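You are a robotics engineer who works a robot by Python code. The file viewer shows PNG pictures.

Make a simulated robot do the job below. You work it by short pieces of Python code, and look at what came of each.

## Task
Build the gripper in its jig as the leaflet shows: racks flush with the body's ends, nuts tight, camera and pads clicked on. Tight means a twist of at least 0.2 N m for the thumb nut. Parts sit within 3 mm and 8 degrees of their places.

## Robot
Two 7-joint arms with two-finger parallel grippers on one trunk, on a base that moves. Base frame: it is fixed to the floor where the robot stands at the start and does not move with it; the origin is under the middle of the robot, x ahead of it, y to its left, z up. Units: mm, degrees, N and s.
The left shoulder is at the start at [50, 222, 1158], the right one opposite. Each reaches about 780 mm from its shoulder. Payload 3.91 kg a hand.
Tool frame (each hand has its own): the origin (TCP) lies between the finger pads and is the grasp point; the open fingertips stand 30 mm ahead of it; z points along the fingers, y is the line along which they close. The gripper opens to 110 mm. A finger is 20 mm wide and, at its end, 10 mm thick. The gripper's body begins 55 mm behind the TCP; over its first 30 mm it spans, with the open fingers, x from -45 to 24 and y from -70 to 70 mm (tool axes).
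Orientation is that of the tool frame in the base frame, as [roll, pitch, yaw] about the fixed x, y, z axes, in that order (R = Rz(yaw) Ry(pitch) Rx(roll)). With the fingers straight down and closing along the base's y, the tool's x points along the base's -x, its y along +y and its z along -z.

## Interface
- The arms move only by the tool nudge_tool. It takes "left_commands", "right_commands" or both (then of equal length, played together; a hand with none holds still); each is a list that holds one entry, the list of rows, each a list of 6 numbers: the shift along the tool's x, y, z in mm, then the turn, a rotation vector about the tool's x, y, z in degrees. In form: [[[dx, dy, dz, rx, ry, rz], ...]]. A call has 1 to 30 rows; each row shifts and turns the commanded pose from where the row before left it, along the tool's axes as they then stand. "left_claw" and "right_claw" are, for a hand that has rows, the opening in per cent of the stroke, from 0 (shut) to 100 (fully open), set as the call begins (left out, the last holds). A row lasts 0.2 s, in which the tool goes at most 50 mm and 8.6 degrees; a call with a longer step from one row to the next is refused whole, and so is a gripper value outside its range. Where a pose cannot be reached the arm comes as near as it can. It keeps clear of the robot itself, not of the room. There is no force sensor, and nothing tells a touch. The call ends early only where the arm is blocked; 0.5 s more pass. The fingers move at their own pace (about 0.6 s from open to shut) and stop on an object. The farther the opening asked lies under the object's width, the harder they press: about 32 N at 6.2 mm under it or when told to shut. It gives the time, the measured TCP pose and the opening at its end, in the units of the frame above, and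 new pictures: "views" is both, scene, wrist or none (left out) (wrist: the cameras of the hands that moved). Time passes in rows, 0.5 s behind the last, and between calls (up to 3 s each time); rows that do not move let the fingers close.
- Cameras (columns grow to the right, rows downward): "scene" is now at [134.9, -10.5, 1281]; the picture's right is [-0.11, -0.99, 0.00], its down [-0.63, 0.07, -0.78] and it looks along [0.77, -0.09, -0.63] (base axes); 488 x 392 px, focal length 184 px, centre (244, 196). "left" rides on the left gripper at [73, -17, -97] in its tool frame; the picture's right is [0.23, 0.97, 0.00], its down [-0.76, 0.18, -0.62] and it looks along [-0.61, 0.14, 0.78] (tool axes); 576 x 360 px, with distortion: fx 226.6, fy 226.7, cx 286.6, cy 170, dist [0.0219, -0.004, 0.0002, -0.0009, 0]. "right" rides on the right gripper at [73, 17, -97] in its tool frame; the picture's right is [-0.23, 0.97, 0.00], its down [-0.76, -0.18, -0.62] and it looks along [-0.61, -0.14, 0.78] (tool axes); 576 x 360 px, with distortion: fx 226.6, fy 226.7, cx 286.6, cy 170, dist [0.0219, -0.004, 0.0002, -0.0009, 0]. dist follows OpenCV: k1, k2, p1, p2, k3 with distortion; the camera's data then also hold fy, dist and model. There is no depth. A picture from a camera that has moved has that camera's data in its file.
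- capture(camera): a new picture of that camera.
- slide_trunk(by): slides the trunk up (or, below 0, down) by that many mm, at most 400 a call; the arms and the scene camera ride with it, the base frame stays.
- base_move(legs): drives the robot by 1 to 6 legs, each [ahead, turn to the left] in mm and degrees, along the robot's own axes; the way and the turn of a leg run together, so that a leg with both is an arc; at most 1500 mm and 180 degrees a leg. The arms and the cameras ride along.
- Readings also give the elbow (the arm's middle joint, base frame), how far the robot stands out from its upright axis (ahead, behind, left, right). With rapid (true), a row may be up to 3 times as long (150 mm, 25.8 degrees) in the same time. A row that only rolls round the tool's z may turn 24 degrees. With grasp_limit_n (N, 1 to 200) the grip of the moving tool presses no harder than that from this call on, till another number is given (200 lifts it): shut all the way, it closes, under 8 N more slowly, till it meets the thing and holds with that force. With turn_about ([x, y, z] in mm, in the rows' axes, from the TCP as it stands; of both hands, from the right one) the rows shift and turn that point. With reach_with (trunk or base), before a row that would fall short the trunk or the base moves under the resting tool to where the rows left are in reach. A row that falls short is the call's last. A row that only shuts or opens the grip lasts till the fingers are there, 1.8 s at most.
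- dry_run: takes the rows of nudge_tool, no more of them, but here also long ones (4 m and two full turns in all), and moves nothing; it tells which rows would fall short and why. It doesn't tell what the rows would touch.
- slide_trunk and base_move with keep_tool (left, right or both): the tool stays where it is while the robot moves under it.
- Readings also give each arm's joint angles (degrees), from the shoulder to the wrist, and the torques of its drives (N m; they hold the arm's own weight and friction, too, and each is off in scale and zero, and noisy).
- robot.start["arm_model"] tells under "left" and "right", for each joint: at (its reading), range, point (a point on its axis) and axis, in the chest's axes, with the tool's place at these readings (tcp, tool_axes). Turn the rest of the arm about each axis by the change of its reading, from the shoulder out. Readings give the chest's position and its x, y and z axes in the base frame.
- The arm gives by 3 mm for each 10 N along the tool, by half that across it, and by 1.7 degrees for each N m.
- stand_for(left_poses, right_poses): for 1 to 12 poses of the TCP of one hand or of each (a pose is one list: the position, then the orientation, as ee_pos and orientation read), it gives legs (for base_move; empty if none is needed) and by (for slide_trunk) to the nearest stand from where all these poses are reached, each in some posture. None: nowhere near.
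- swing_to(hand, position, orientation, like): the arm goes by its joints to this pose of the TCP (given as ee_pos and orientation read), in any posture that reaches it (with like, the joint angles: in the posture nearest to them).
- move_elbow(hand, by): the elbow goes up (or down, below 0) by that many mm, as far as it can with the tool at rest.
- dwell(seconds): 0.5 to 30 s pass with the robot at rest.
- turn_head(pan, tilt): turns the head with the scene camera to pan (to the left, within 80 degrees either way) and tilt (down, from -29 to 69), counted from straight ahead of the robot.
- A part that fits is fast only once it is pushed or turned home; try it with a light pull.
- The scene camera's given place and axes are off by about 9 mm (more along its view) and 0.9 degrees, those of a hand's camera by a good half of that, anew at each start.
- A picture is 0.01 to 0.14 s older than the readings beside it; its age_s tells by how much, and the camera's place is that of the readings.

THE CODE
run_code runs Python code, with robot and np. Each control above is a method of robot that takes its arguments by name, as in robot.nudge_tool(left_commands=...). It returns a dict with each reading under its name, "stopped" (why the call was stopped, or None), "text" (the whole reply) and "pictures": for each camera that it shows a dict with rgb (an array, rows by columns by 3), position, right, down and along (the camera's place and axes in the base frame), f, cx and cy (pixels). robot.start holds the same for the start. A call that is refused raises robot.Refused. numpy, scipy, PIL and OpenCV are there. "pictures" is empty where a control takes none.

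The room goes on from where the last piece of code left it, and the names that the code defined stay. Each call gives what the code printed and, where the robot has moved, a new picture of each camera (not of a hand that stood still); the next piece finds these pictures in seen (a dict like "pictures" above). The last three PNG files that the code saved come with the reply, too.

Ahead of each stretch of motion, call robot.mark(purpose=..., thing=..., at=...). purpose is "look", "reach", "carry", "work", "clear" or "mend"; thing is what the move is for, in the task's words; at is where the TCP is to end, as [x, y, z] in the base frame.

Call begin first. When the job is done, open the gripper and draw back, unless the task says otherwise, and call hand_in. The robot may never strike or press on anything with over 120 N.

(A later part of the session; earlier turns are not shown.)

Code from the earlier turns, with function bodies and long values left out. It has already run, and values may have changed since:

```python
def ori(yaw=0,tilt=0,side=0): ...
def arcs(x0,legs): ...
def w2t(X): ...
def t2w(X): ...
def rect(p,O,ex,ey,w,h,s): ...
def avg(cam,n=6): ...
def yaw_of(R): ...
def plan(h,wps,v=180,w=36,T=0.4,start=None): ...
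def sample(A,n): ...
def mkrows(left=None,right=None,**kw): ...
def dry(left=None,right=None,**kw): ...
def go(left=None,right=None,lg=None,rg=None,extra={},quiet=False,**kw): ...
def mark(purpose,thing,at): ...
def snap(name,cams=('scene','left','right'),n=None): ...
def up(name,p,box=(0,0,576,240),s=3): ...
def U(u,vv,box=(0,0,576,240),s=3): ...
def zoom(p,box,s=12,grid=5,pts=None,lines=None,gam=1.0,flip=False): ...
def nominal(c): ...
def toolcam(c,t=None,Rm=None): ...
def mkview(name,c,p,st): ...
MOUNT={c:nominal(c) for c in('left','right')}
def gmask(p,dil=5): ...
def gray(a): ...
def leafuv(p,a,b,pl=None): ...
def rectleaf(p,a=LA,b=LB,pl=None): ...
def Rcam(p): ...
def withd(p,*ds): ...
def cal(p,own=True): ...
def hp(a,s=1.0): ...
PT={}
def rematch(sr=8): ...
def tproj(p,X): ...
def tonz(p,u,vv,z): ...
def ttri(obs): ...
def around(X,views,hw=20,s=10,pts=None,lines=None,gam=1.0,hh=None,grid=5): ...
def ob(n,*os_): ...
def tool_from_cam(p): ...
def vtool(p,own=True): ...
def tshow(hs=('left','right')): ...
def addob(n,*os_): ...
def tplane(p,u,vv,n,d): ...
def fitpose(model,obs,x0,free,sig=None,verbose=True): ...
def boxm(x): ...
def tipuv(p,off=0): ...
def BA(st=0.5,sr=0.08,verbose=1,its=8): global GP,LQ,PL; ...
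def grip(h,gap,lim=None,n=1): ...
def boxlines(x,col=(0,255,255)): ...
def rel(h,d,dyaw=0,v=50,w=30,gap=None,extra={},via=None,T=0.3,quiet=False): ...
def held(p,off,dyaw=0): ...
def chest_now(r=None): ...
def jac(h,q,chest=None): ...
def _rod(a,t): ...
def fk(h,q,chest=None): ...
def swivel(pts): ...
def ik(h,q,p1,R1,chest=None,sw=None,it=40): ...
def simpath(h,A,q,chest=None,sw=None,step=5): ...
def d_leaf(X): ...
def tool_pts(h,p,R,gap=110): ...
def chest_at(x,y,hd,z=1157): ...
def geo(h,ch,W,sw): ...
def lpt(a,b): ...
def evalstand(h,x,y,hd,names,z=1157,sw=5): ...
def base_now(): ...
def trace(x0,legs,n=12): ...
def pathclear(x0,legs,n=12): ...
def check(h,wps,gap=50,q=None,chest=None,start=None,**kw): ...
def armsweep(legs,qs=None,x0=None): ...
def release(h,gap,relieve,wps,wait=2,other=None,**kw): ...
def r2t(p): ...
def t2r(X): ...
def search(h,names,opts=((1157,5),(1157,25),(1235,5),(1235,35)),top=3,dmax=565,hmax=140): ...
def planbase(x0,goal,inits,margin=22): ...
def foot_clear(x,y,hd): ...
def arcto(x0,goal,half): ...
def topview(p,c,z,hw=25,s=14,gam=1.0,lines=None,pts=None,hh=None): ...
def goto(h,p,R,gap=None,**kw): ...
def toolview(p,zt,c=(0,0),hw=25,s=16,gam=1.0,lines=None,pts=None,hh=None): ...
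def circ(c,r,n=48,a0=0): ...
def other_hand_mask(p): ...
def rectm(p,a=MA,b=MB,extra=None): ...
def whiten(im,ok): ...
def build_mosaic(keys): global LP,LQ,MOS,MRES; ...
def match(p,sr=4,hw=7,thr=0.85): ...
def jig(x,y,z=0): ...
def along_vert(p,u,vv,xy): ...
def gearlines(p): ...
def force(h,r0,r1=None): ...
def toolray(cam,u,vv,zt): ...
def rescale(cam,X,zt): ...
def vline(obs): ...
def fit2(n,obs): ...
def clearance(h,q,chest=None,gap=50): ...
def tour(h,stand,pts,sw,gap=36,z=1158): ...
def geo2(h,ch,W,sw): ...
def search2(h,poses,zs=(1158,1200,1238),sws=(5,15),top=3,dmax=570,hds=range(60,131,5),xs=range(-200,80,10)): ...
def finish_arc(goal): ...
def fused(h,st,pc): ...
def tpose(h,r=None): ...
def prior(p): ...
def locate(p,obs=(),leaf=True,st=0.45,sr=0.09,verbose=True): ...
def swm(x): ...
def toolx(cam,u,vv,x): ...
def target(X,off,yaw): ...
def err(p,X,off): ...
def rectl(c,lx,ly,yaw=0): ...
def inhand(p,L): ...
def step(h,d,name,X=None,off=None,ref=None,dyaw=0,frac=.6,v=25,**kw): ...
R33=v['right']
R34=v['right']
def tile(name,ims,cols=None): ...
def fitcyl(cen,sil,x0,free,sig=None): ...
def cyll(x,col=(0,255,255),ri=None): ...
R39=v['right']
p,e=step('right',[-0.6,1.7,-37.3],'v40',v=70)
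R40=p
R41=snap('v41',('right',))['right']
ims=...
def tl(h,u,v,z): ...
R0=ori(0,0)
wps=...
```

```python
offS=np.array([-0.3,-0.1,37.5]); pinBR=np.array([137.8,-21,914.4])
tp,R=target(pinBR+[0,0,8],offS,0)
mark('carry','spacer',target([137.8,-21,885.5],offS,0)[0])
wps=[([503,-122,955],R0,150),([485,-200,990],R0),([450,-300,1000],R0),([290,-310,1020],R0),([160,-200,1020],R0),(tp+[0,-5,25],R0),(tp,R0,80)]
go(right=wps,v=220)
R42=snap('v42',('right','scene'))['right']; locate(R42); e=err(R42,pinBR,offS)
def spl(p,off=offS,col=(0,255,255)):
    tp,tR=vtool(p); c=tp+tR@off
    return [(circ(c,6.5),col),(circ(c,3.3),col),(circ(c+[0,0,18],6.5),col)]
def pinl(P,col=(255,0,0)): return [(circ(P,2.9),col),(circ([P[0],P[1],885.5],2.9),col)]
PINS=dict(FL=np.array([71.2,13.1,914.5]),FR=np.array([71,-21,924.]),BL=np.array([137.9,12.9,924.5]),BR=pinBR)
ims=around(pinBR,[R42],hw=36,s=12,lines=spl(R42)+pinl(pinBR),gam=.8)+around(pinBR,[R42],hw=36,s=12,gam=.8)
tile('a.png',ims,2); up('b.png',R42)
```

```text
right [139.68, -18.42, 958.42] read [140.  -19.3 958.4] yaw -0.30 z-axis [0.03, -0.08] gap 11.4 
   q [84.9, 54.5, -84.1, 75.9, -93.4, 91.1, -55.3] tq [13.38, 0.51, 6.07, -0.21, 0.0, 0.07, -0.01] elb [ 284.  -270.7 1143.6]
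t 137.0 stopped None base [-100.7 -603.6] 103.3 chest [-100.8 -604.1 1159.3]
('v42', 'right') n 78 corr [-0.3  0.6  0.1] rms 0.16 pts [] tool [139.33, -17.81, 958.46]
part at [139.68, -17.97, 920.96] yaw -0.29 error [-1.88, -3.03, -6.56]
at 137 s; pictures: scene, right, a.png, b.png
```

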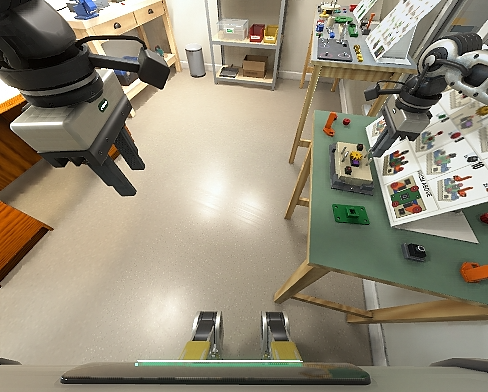

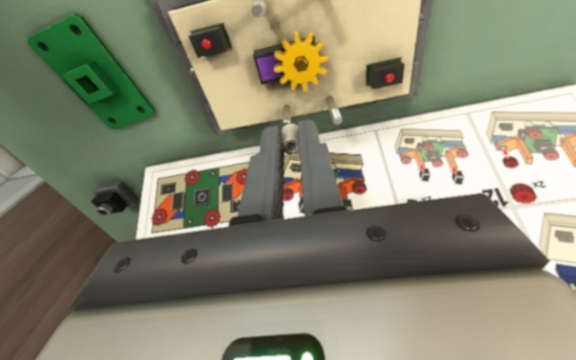

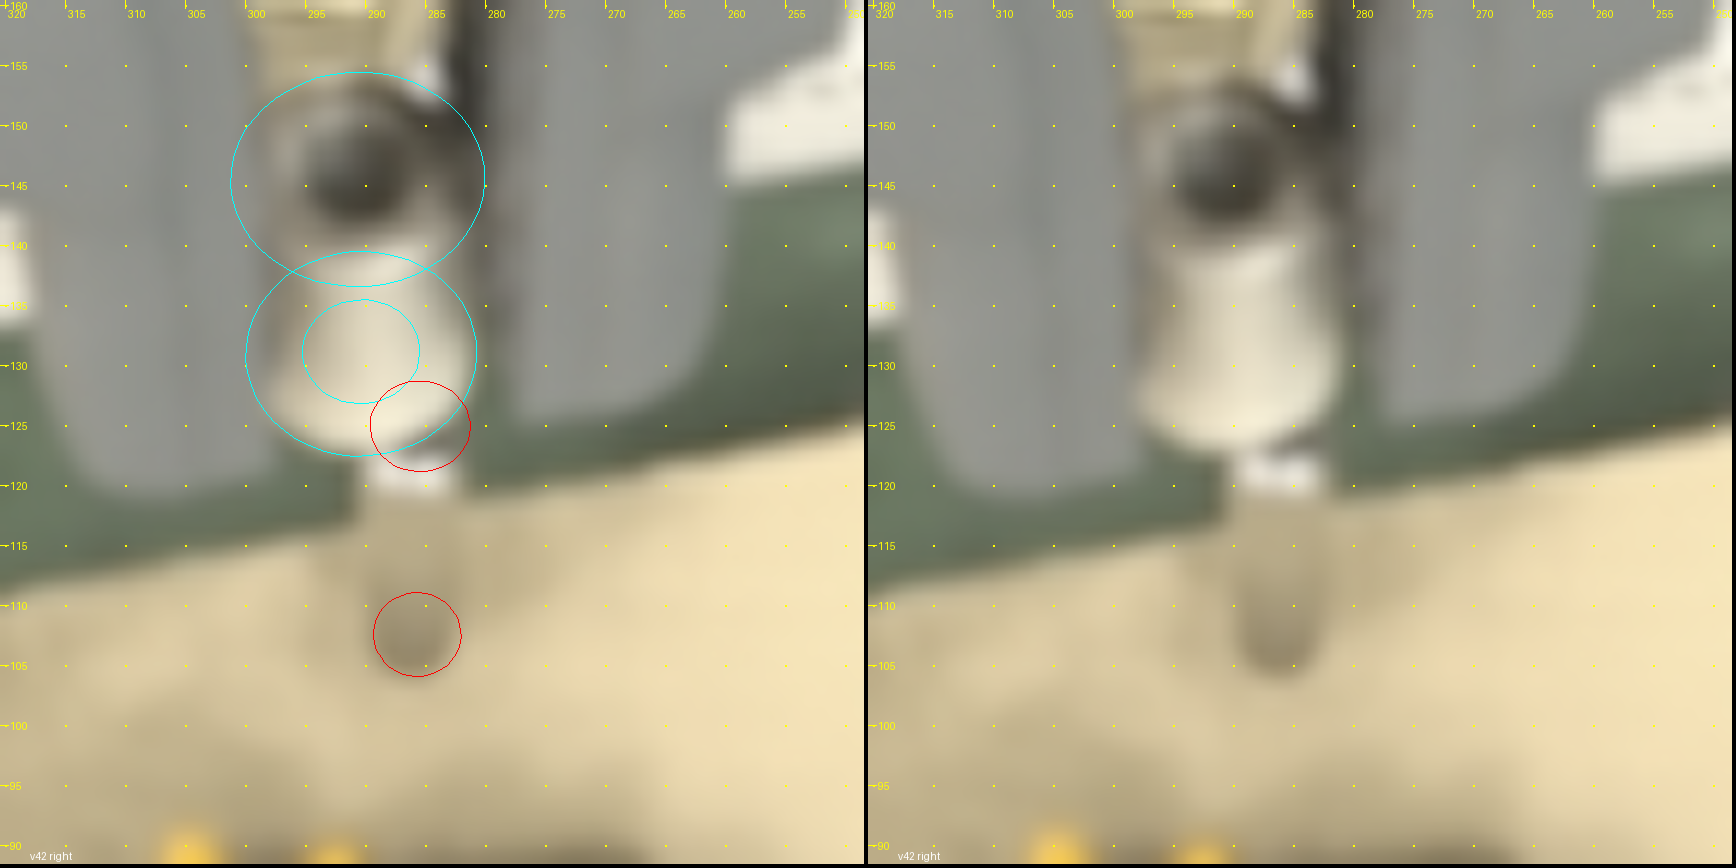

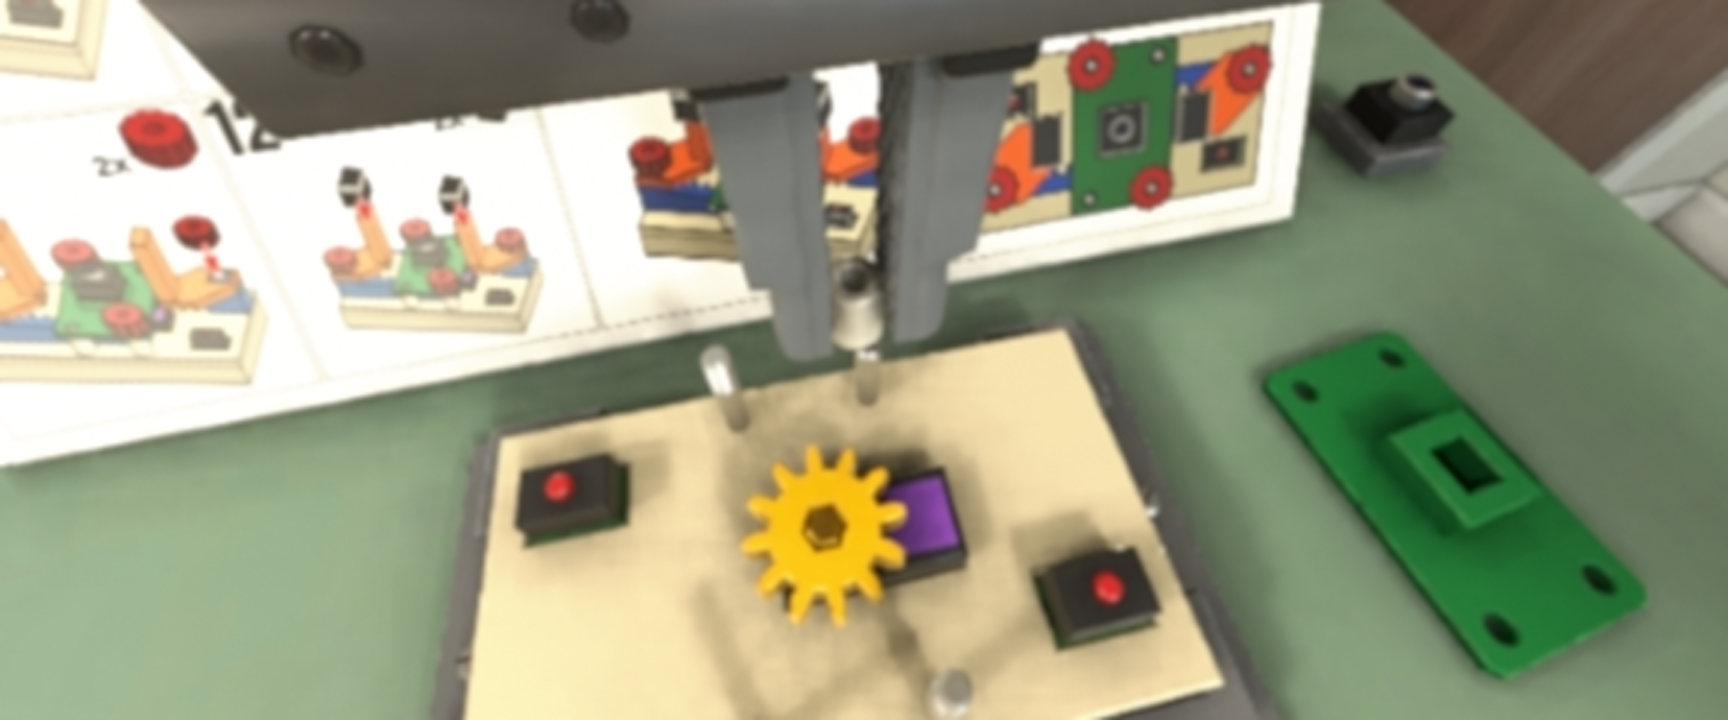

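```python
pinBR=np.array([137.8,-20.45,914.4])
e=err(R42,pinBR,offS)
p,e=step('right',e+[0,0,1.0],'v43',pinBR,offS,ref=R42,v=25)
R43=p
ims=around(pinBR,[p],hw=30,s=14,lines=spl(p)+pinl(pinBR),gam=1)+around(pinBR,[p],hw=30,s=14,gam=1.3)
tile('a.png',ims,2)
```

```text
part at [139.68, -17.97, 920.96] yaw -0.29 error [-1.88, -2.48, -6.56]
right [138.54, -20.37, 952.69] read [139.6 -20.5 953. ] yaw -0.27 z-axis [0.07, -0.09] gap 11.4 
   q [84.3, 54.8, -84.2, 76.8, -93.5, 90.6, -54.7] tq [12.41, 0.48, 6.0, -0.18, 0.06, -0.08, -0.03] elb [ 286.8 -266.6 1143.1]
t 138.0 stopped None base [-100.7 -603.6] 103.3 chest [-100.9 -604.  1159.3]
('v43', 'right') n 75 corr [-0.7 -0.2  0.9] rms 0.14 pts [] tool [137.83, -20.55, 953.52]
part at [138.19, -20.72, 916.03] yaw -0.28 error [-0.39, 0.27, -1.63]
force ([0.6, -0.5, 1.5], -0.02)
at 138 s; pictures: scene, right, a.png
```

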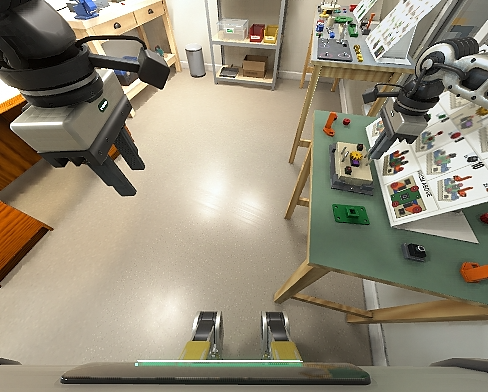

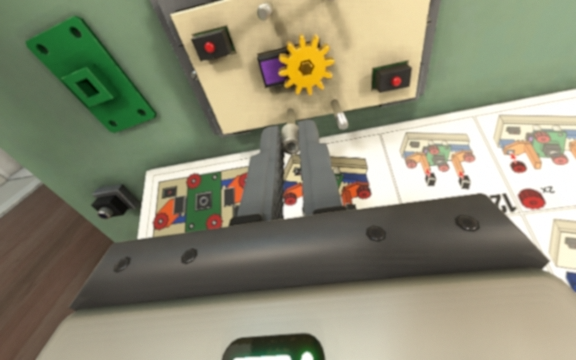

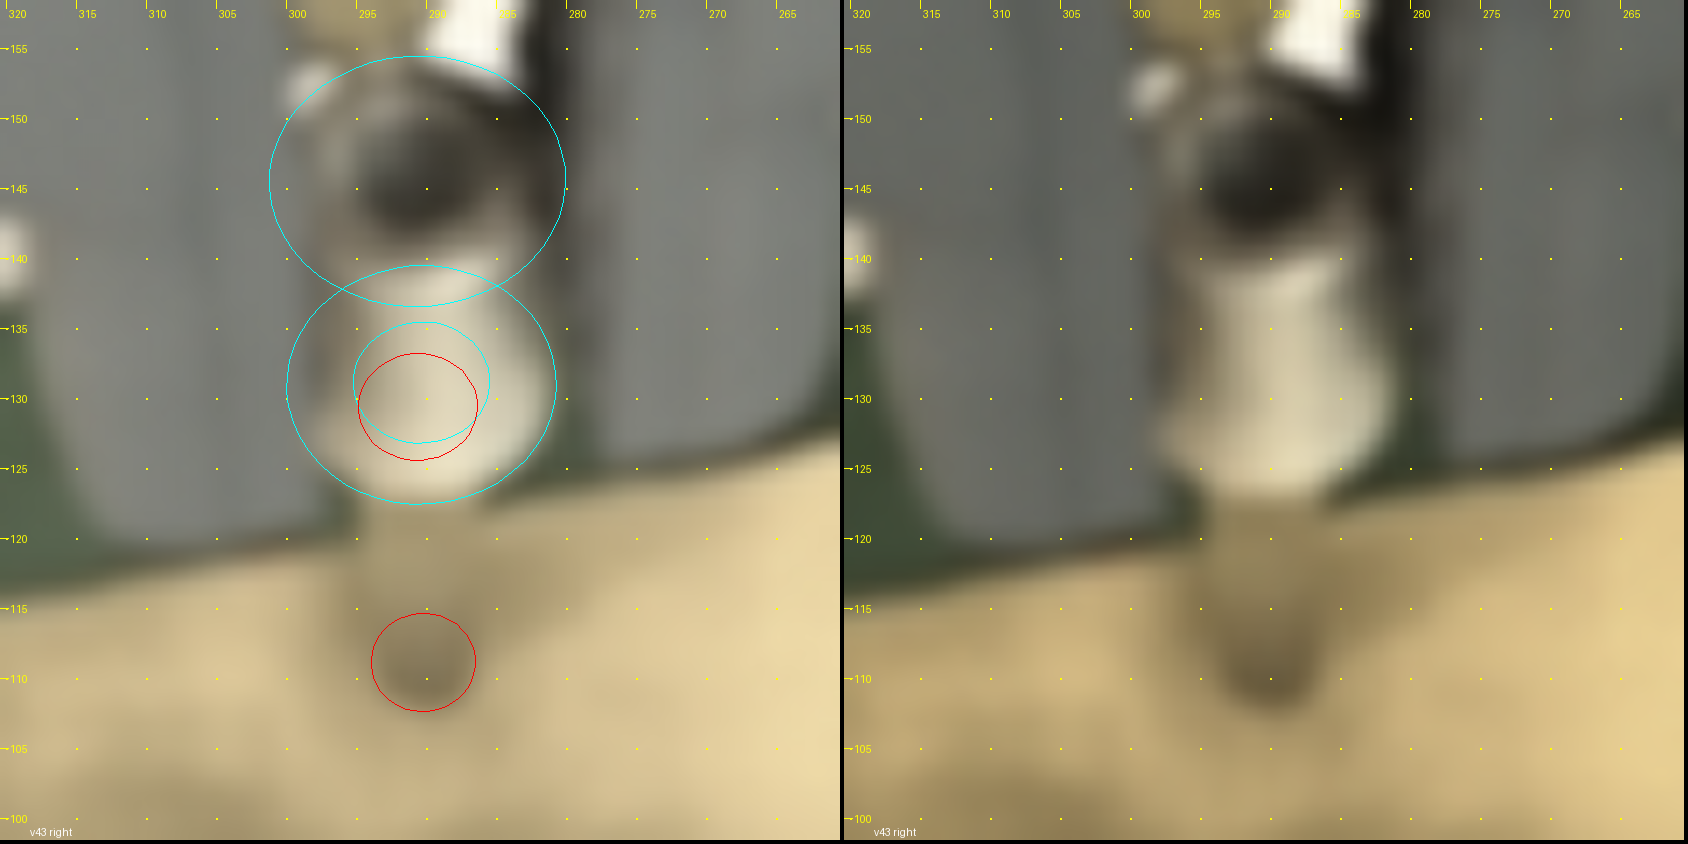

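```python
p,e=step('right',[-0.4,0.3,-6.5],'v44',pinBR,offS,ref=R43,v=20,frac=.2)
R44=p
ims=around(pinBR,[p],hw=30,s=14,lines=spl(p)+pinl(pinBR),gam=1)+around(pinBR,[p],hw=30,s=14,gam=1.3)
tile('a.png',ims,2)
```

```text
right [136.33, -20.65, 946.88] read [137.6 -21.  946.8] yaw -0.23 z-axis [0.24, -0.07] gap 11.4 
   q [83.7, 54.5, -84.4, 76.7, -93.8, 89.8, -54.4] tq [12.53, -0.46, 5.96, 0.64, 0.19, -0.31, 0.06] elb [ 285.5 -265.5 1139.6]
t 139.0 stopped None base [-100.7 -603.6] 103.3 chest [-100.8 -604.1 1159.3]
('v44', 'right') n 67 corr [0.1 0.4 0.2] rms 0.16 pts [] tool [136.37, -20.26, 947.09]
part at [136.81, -20.42, 909.6] yaw -0.32 error [0.99, -0.03, 4.8]
force ([1.6, -0.4, 0.6], 0.08)
at 139 s; pictures: scene, right, a.png
```

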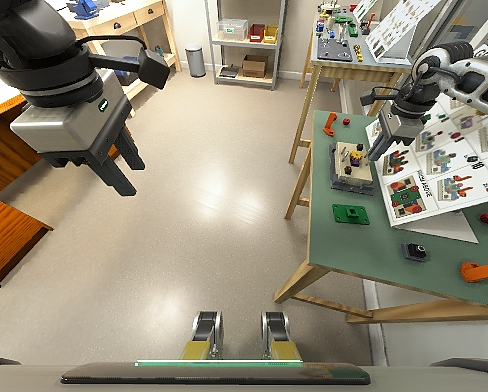

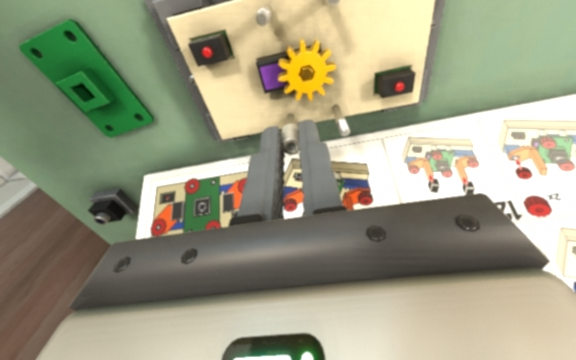

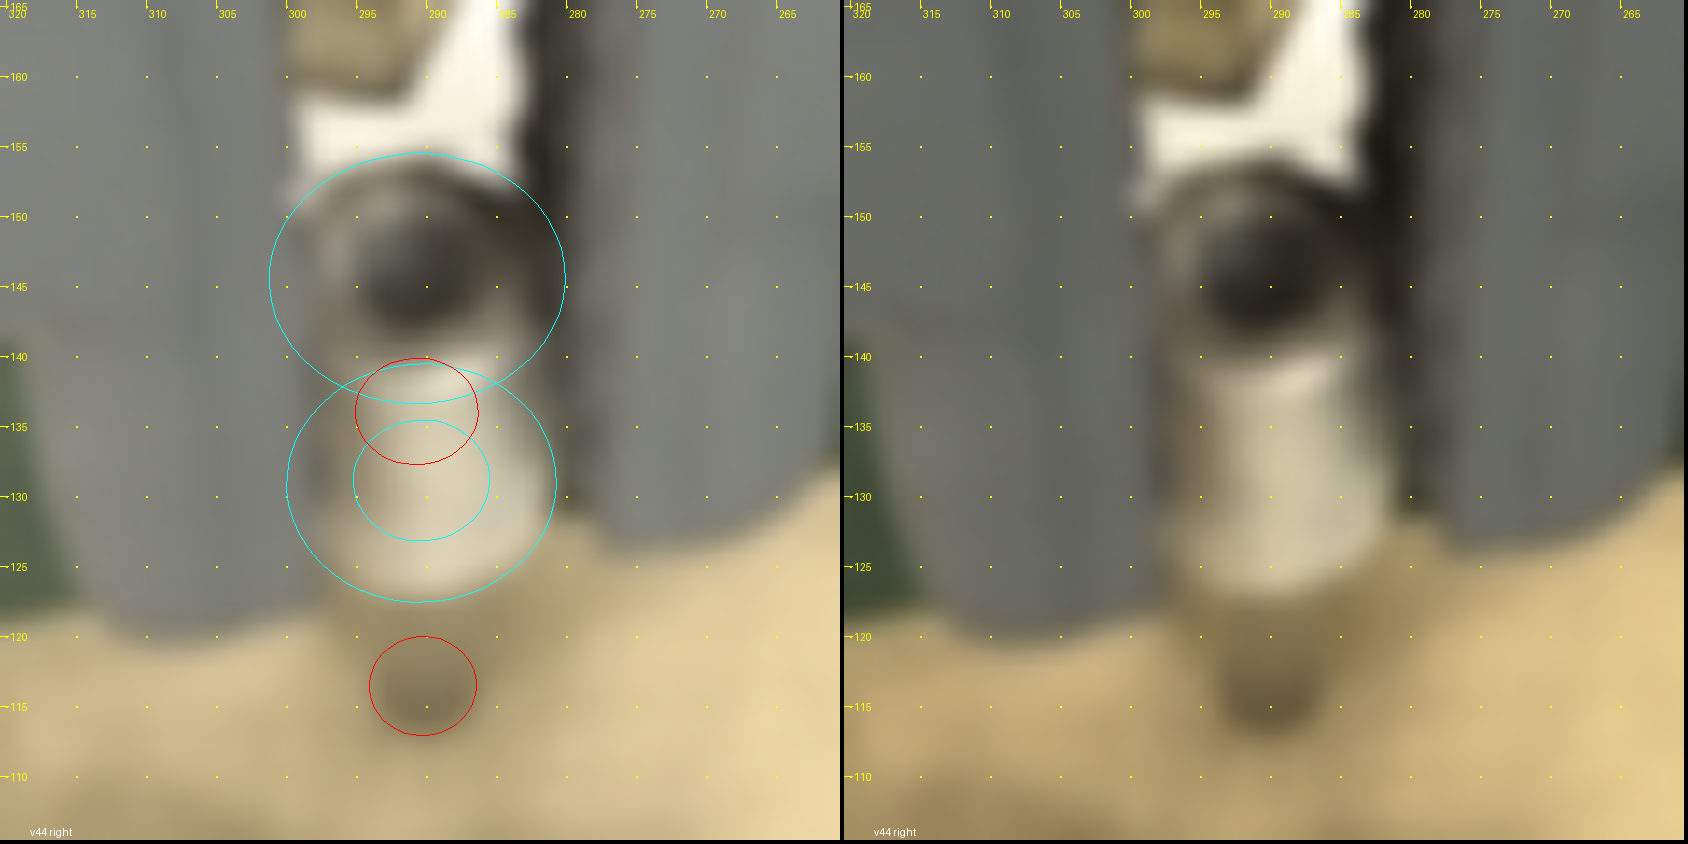

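```python
p,e=step('right',[1.0,0,-24.0],'v45',np.array([137.8,-20.45,885.5]),offS,ref=R43,v=45,frac=.2)
R45=p
ims=around(pinBR-[0,0,15],[p],hw=30,s=14,lines=spl(p)+pinl(pinBR),gam=1)+around(pinBR-[0,0,15],[p],hw=30,s=14,gam=1.0)
tile('a.png',ims,2)
```

```text
right [136.5, -21.08, 924.49] read [136.9 -21.9 924.1] yaw -0.27 z-axis [-0.05, -0.02] gap 11.4 
   q [81.2, 54.3, -84.9, 76.2, -94.6, 86.9, -54.7] tq [11.14, 0.55, 5.19, 0.24, 0.01, -0.12, 0.03] elb [ 286.8 -266.9 1134.5]
t 140.3 stopped None base [-100.8 -603.7] 103.3 chest [-101.  -604.5 1159.4]
('v45', 'right') n 41 corr [-0.2  0.7  0.3] rms 0.18 pts [] tool [136.27, -20.41, 924.72]
part at [136.6, -20.51, 887.22] yaw -0.29 error [1.2, 0.06, -1.72]
force ([0.1, -0.1, 2.8], 0.05)
at 140 s; pictures: scene, right, a.png
```

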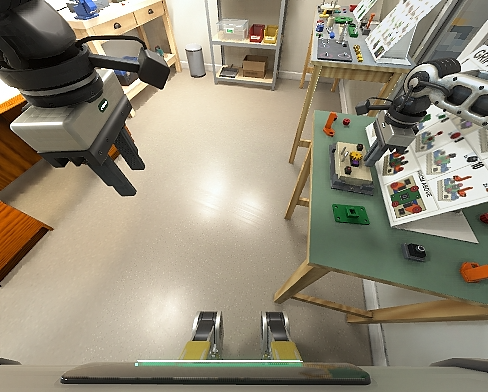

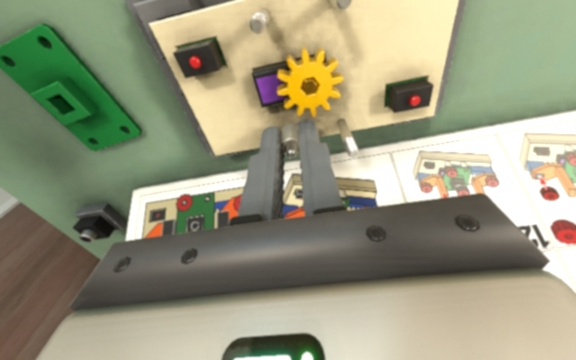

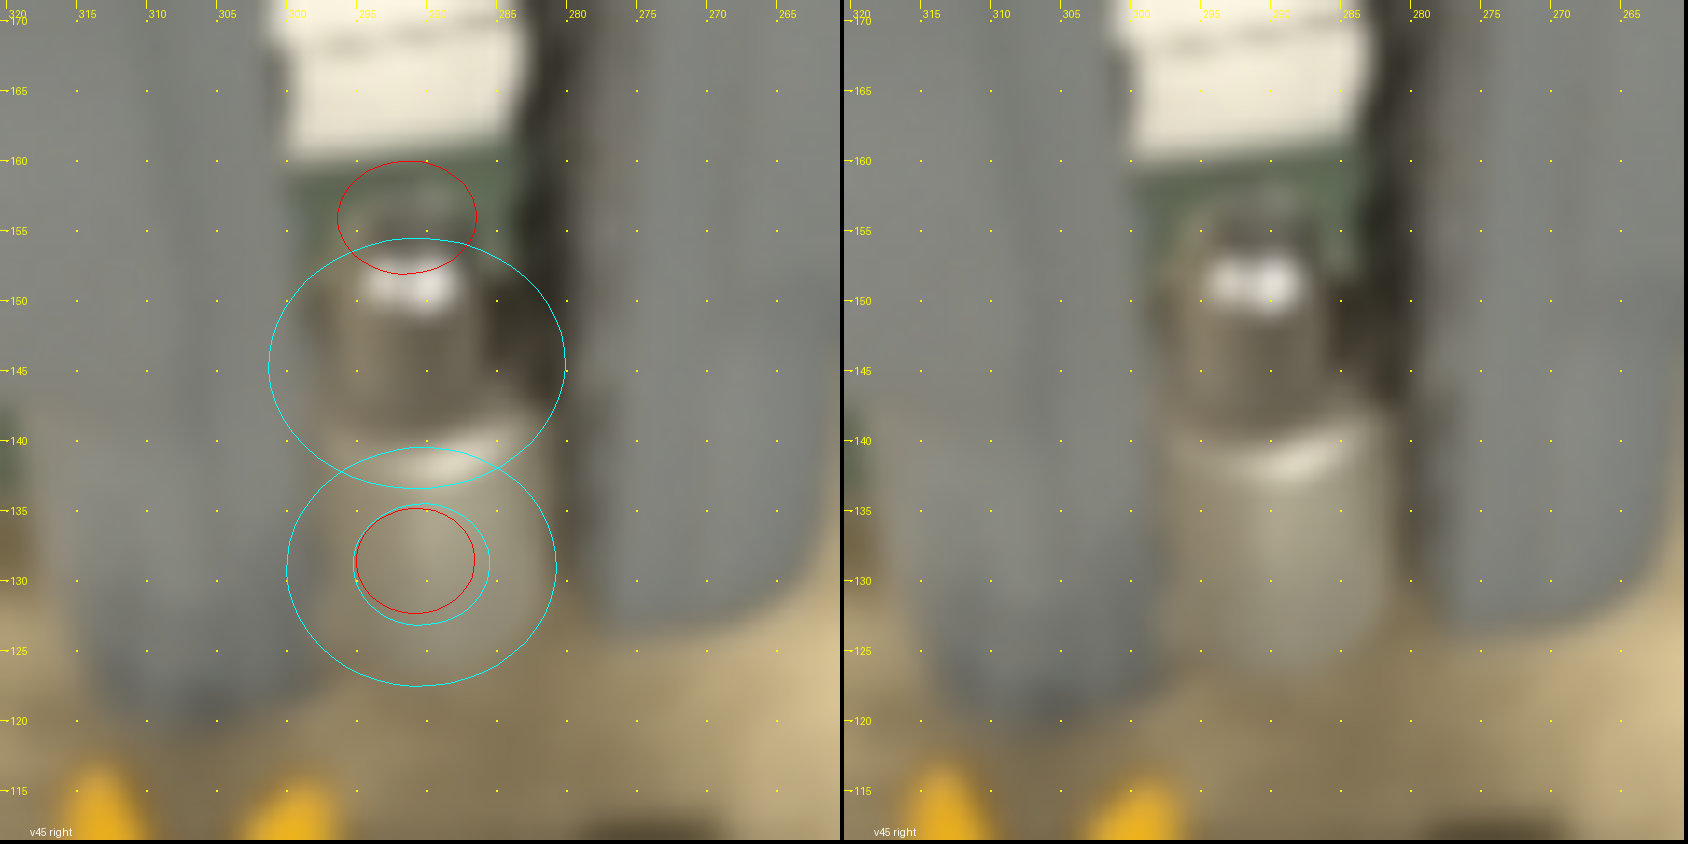

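```python
b=base_now()
for yy in (-110,-140,-160):
    P=r2t([300,yy,1080]); Rr=ori(b[2]-94,0); p0,_=tpose('right')
    wps=[(p0+[0,0,50],ori(0,0),100),(P,Rr)]
    q=check('right',wps,gap=26,v=220)
    legs=arcto(b,[-110,590,-100],54); armsweep(legs,{'right':q})
print(legs, pathclear(b,legs).min(0))
```

```text
right ik err 0.1 0.0 clear arm/tool/wall [ 30.   53.9 220.3] joint margins [ 70.  61.  62.  17.  70.  13. 117.] end q [100.  38. -75. 127. -71. 102.   6.] elbow [ 213.1 -231.2 1205.5]
left sweep clear arm/tool/wall [ 83.6 145.3 130.8] to the other leaflet tcp/elbow [87.  0.] elbow z 1238 end tcp [  -5.8  254.1 1080.9]
right sweep clear arm/tool/wall [ 65.6 173.6 163.1] to the other leaflet tcp/elbow [260. 491.] elbow z 1205 end tcp [-270.8  313.  1079.8]
right ik err 0.1 0.0 clear arm/tool/wall [ 30.   53.9 215.5] joint margins [ 71.  68.  62.  14.  70.  12. 117.] end q [ 99.  45. -75. 130. -70. 102.   2.] elbow [ 244.8 -245.4 1201.6]
left sweep clear arm/tool/wall [ 83.6 145.3 130.8] to the other leaflet tcp/elbow [87.  0.] elbow z 1238 end tcp [  -5.8  254.1 1080.9]
right sweep clear arm/tool/wall [ 56.2 161.9 163.8] to the other leaflet tcp/elbow [284. 526.] elbow z 1201 end tcp [-300.3  318.2 1079.8]
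right ik err 0.1 0.0 clear arm/tool/wall [ 30.   53.9 211.3] joint margins [ 71.  72.  62.  13.  70.  12. 117.] end q [ 99.  49. -74. 131. -70. 103.  -2.] elbow [ 265.  -257.  1198.6]
left sweep clear arm/tool/wall [ 83.6 145.3 130.8] to the other leaflet tcp/elbow [87.  0.] elbow z 1238 end tcp [  -5.8  254.1 1080.9]
right sweep clear arm/tool/wall [ 50.  152.7 166.4] to the other leaflet tcp/elbow [300. 549.] elbow z 1198 end tcp [-320.   321.6 1079.8]
[[0.0, 41.14383253419311], [1390.633745966786, -108.0], [0.0, -136.44383253419312]] [22.3 39.9]
at 140 s; pictures: none, as the robot has not moved
```

```python
b=base_now(); P=r2t([300,-120,1080]); Rr=ori(b[2]-94,0); p0,_=tpose('right')
mark('clear','spacer',P)
release('right',26,[0,0,0],[(p0+[0,0,45],ori(0,0),100),(p0+[-25,-25,85],ori(0,0),180),(P,Rr)],v=220)
s=snap('v46',('right','scene')); R46=s['right']; locate(R46)
up('b.png',R46)
ims=around(pinBR-[0,0,15],[R46],hw=30,s=14,lines=cyll(dict(x=137.8,y=-20.6,z=903.5,h=18,r=6.5)))+around(pinBR-[0,0,15],[s['scene']],hw=30,s=14)
tile('a.png',ims,2)
```

```text
right [-52.3, -282.93, 1078.27] read [ -51.5 -284.1 1078.9] yaw 9.10 z-axis [0.08, 0.17] gap 26.1 
   q [100.5, 40.6, -76.0, 128.4, -70.5, 101.1, 4.8] tq [9.95, -0.32, 5.35, -1.56, 0.09, -0.16, 0.03] elb [ 223.5 -236.7 1208.5]
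t 144.0 stopped None base [-100.7 -603.6] 103.3 chest [-100.4 -602.3 1158.4]
('v46', 'right') n 22 corr [-0.2  0.  -0. ] rms 0.19 pts [] tool [-52.5, -282.83, 1078.2]
at 144 s; pictures: scene, right, b.png, a.png
```

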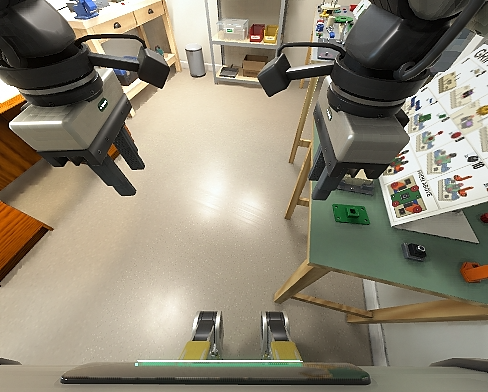

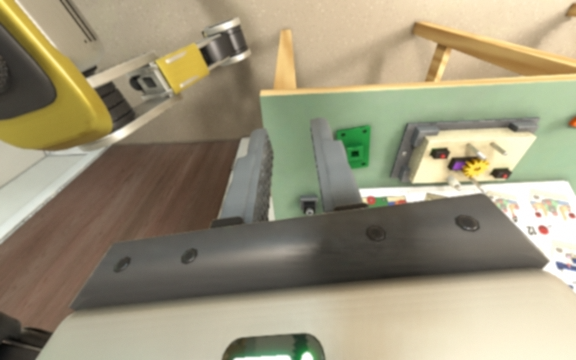

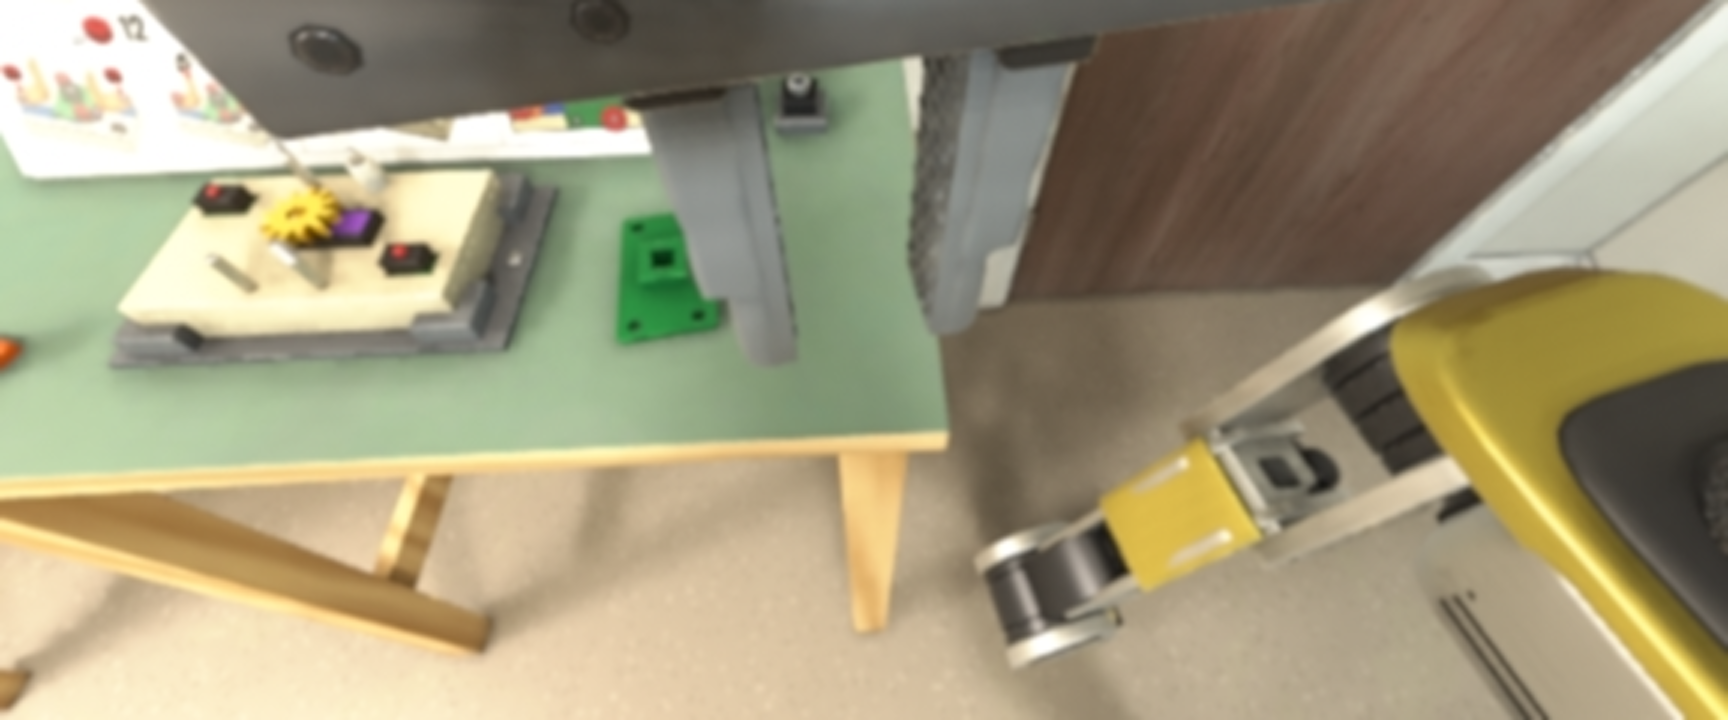

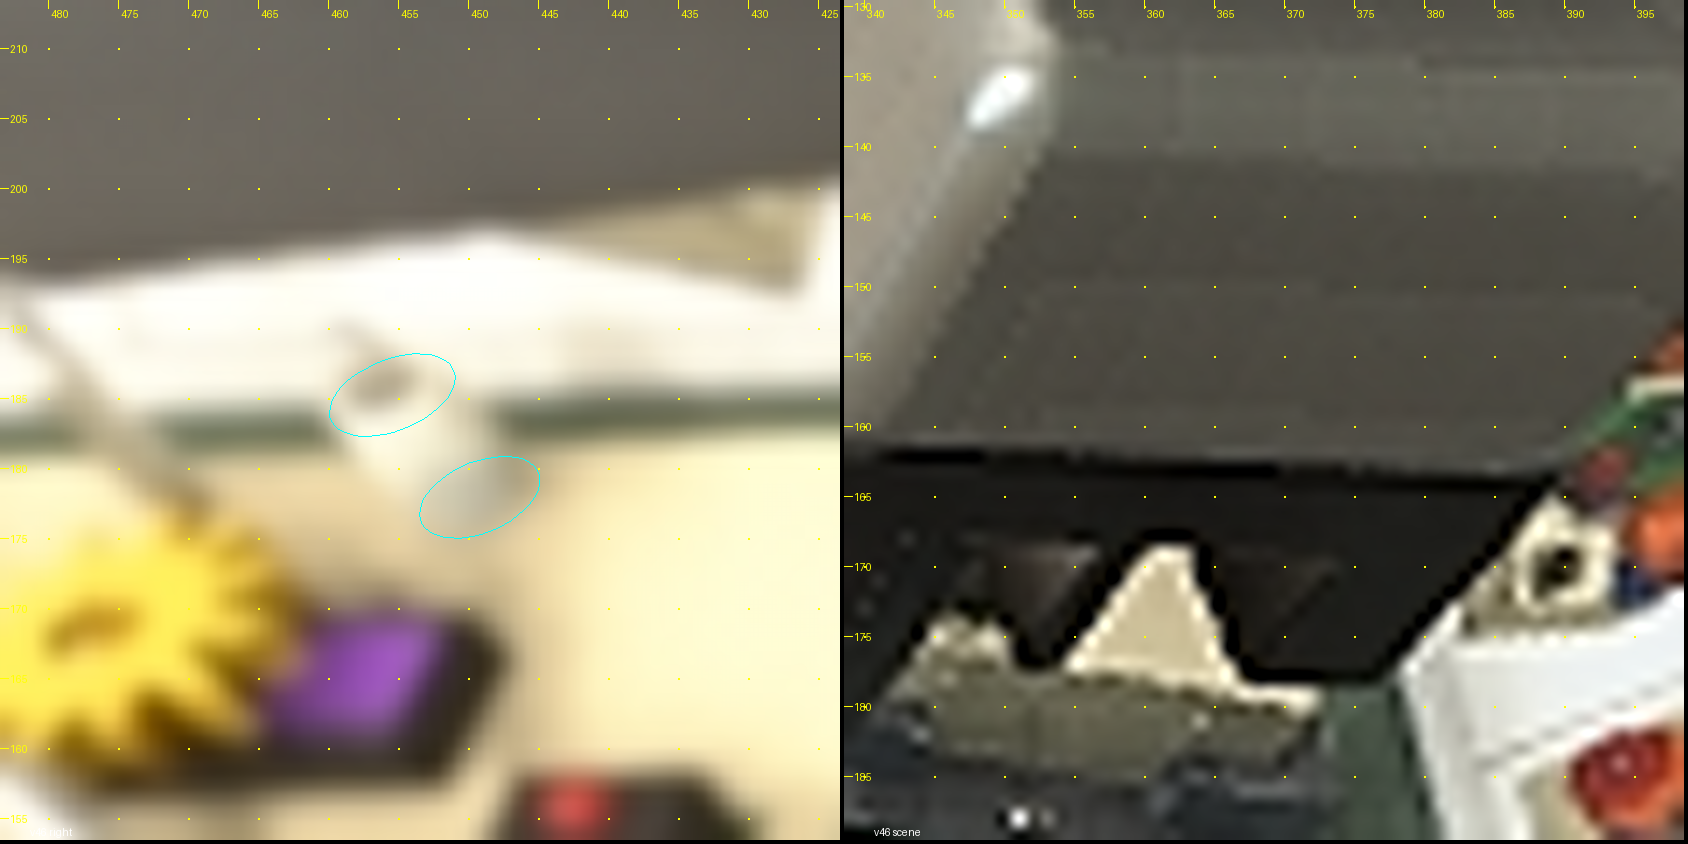

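```python
ims=[]
for p in (R39,R40,R33,R34):
    ims.append(topview(p,(443,-218),869,hw=62,hh=28,s=7.5 if False else 8,gam=.7))
tile('a.png',ims,2)
ims=around(np.array([450,-185,870]),[R39,R40,R33,R34],hw=50,hh=36,s=9,gam=.7)
tile('b.png',ims,2)
```

```text
at 144 s; pictures: a.png, b.png
```

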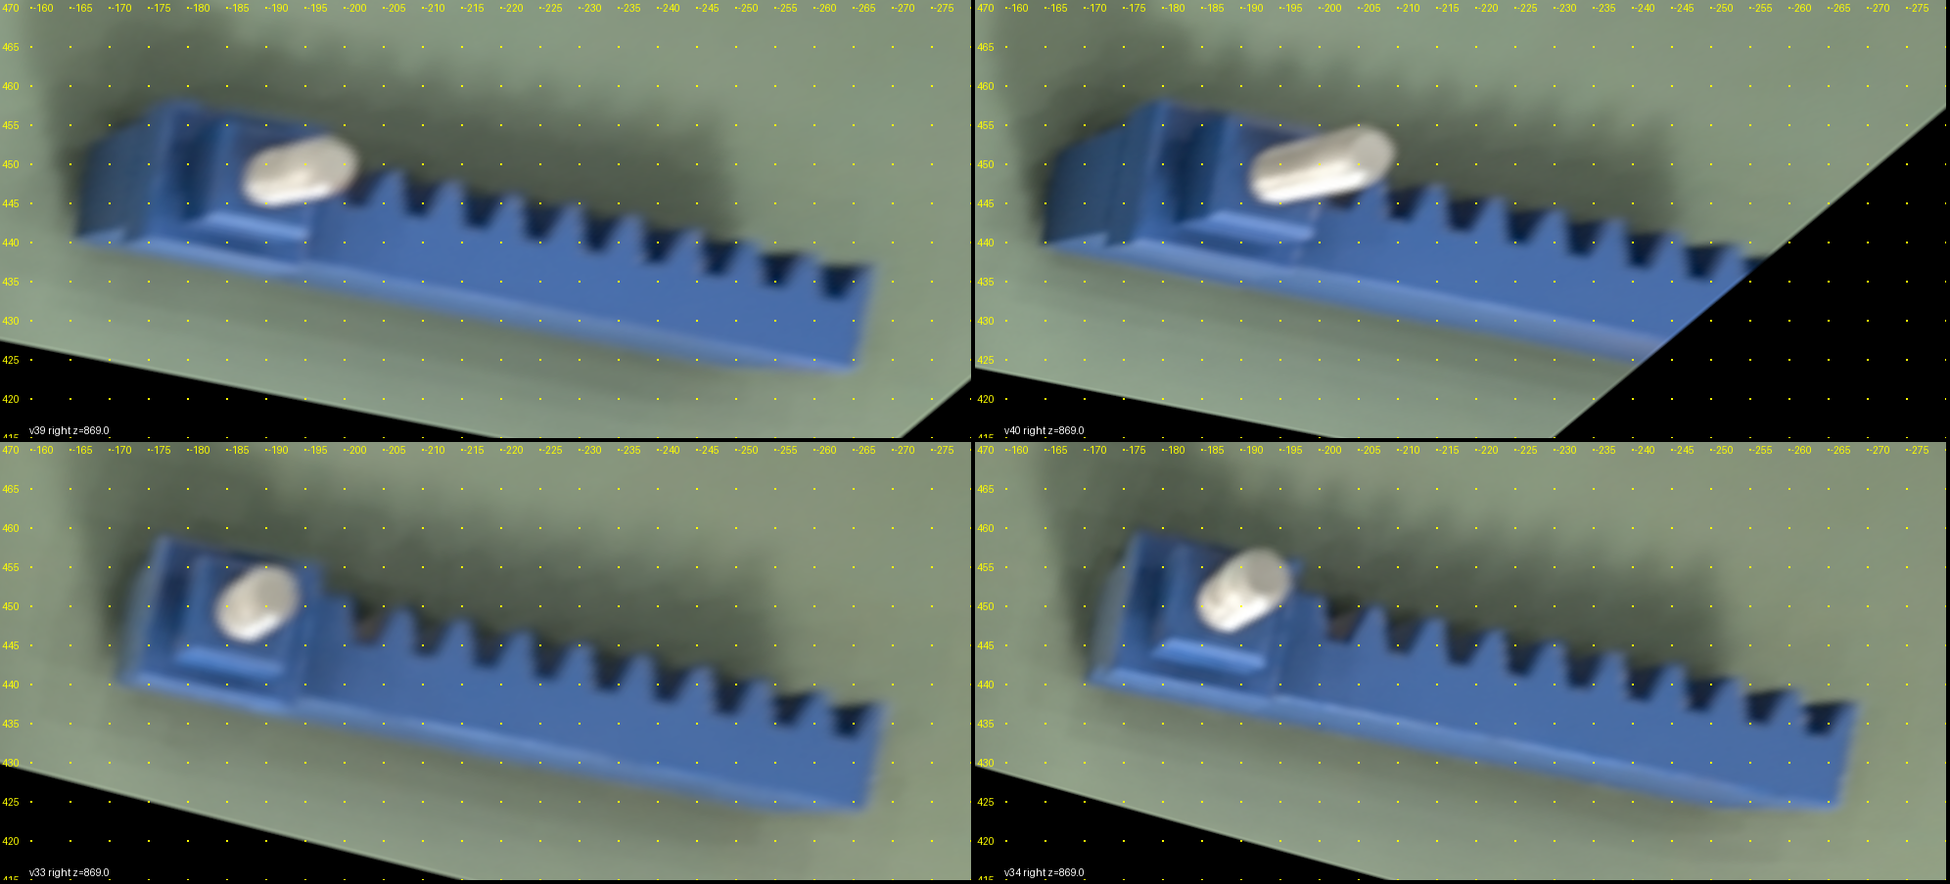

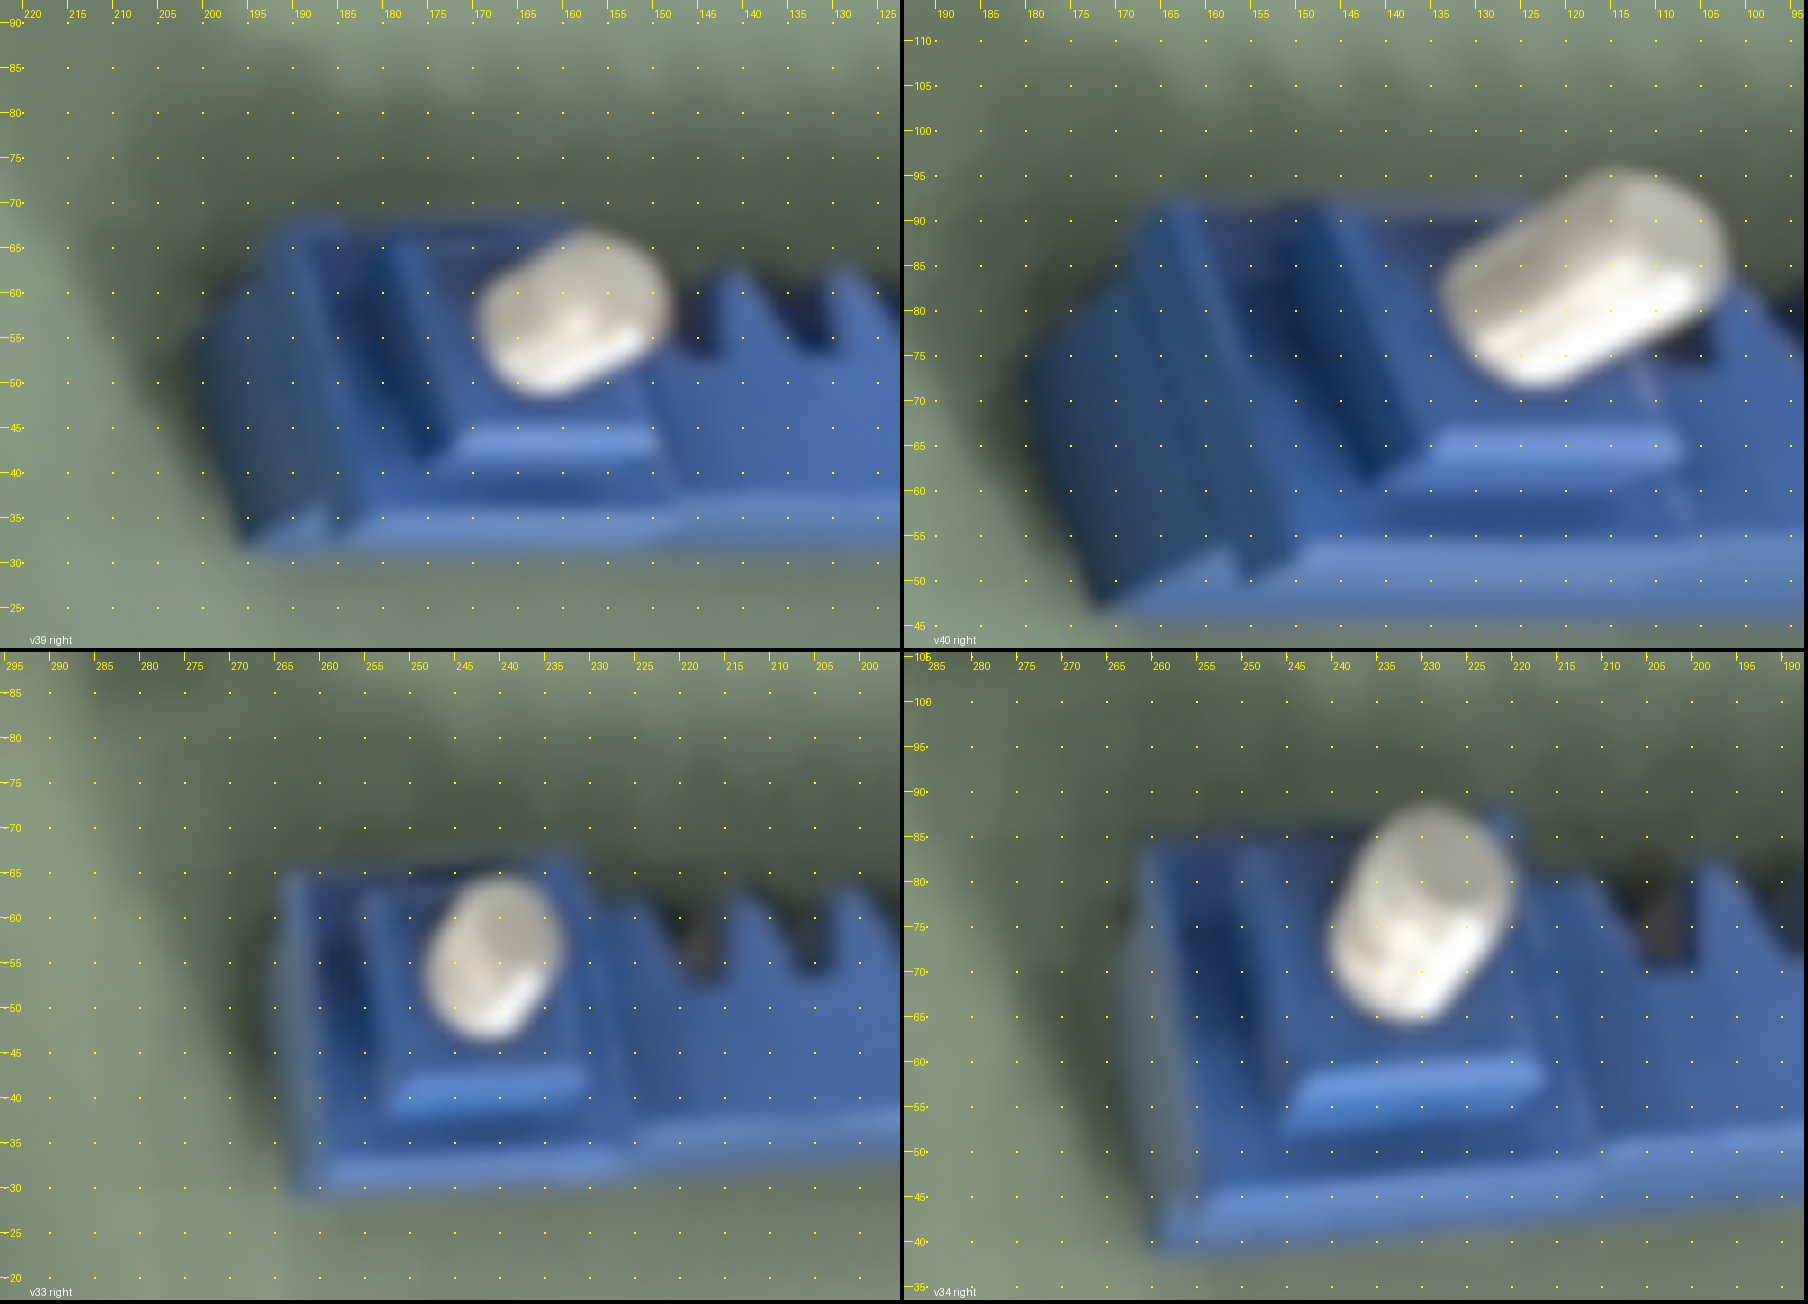

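```python
ims=[]
for p in (R39,R33,R34):
    u,v=tproj(p,[438,-232,868])[0]
    ims.append(zoom(p,(u-75,v-24,u+75,v+24),s=12,gam=.7,flip=True))
tile('a.png',ims,1)
```

```text
at 144 s; pictures: a.png
```

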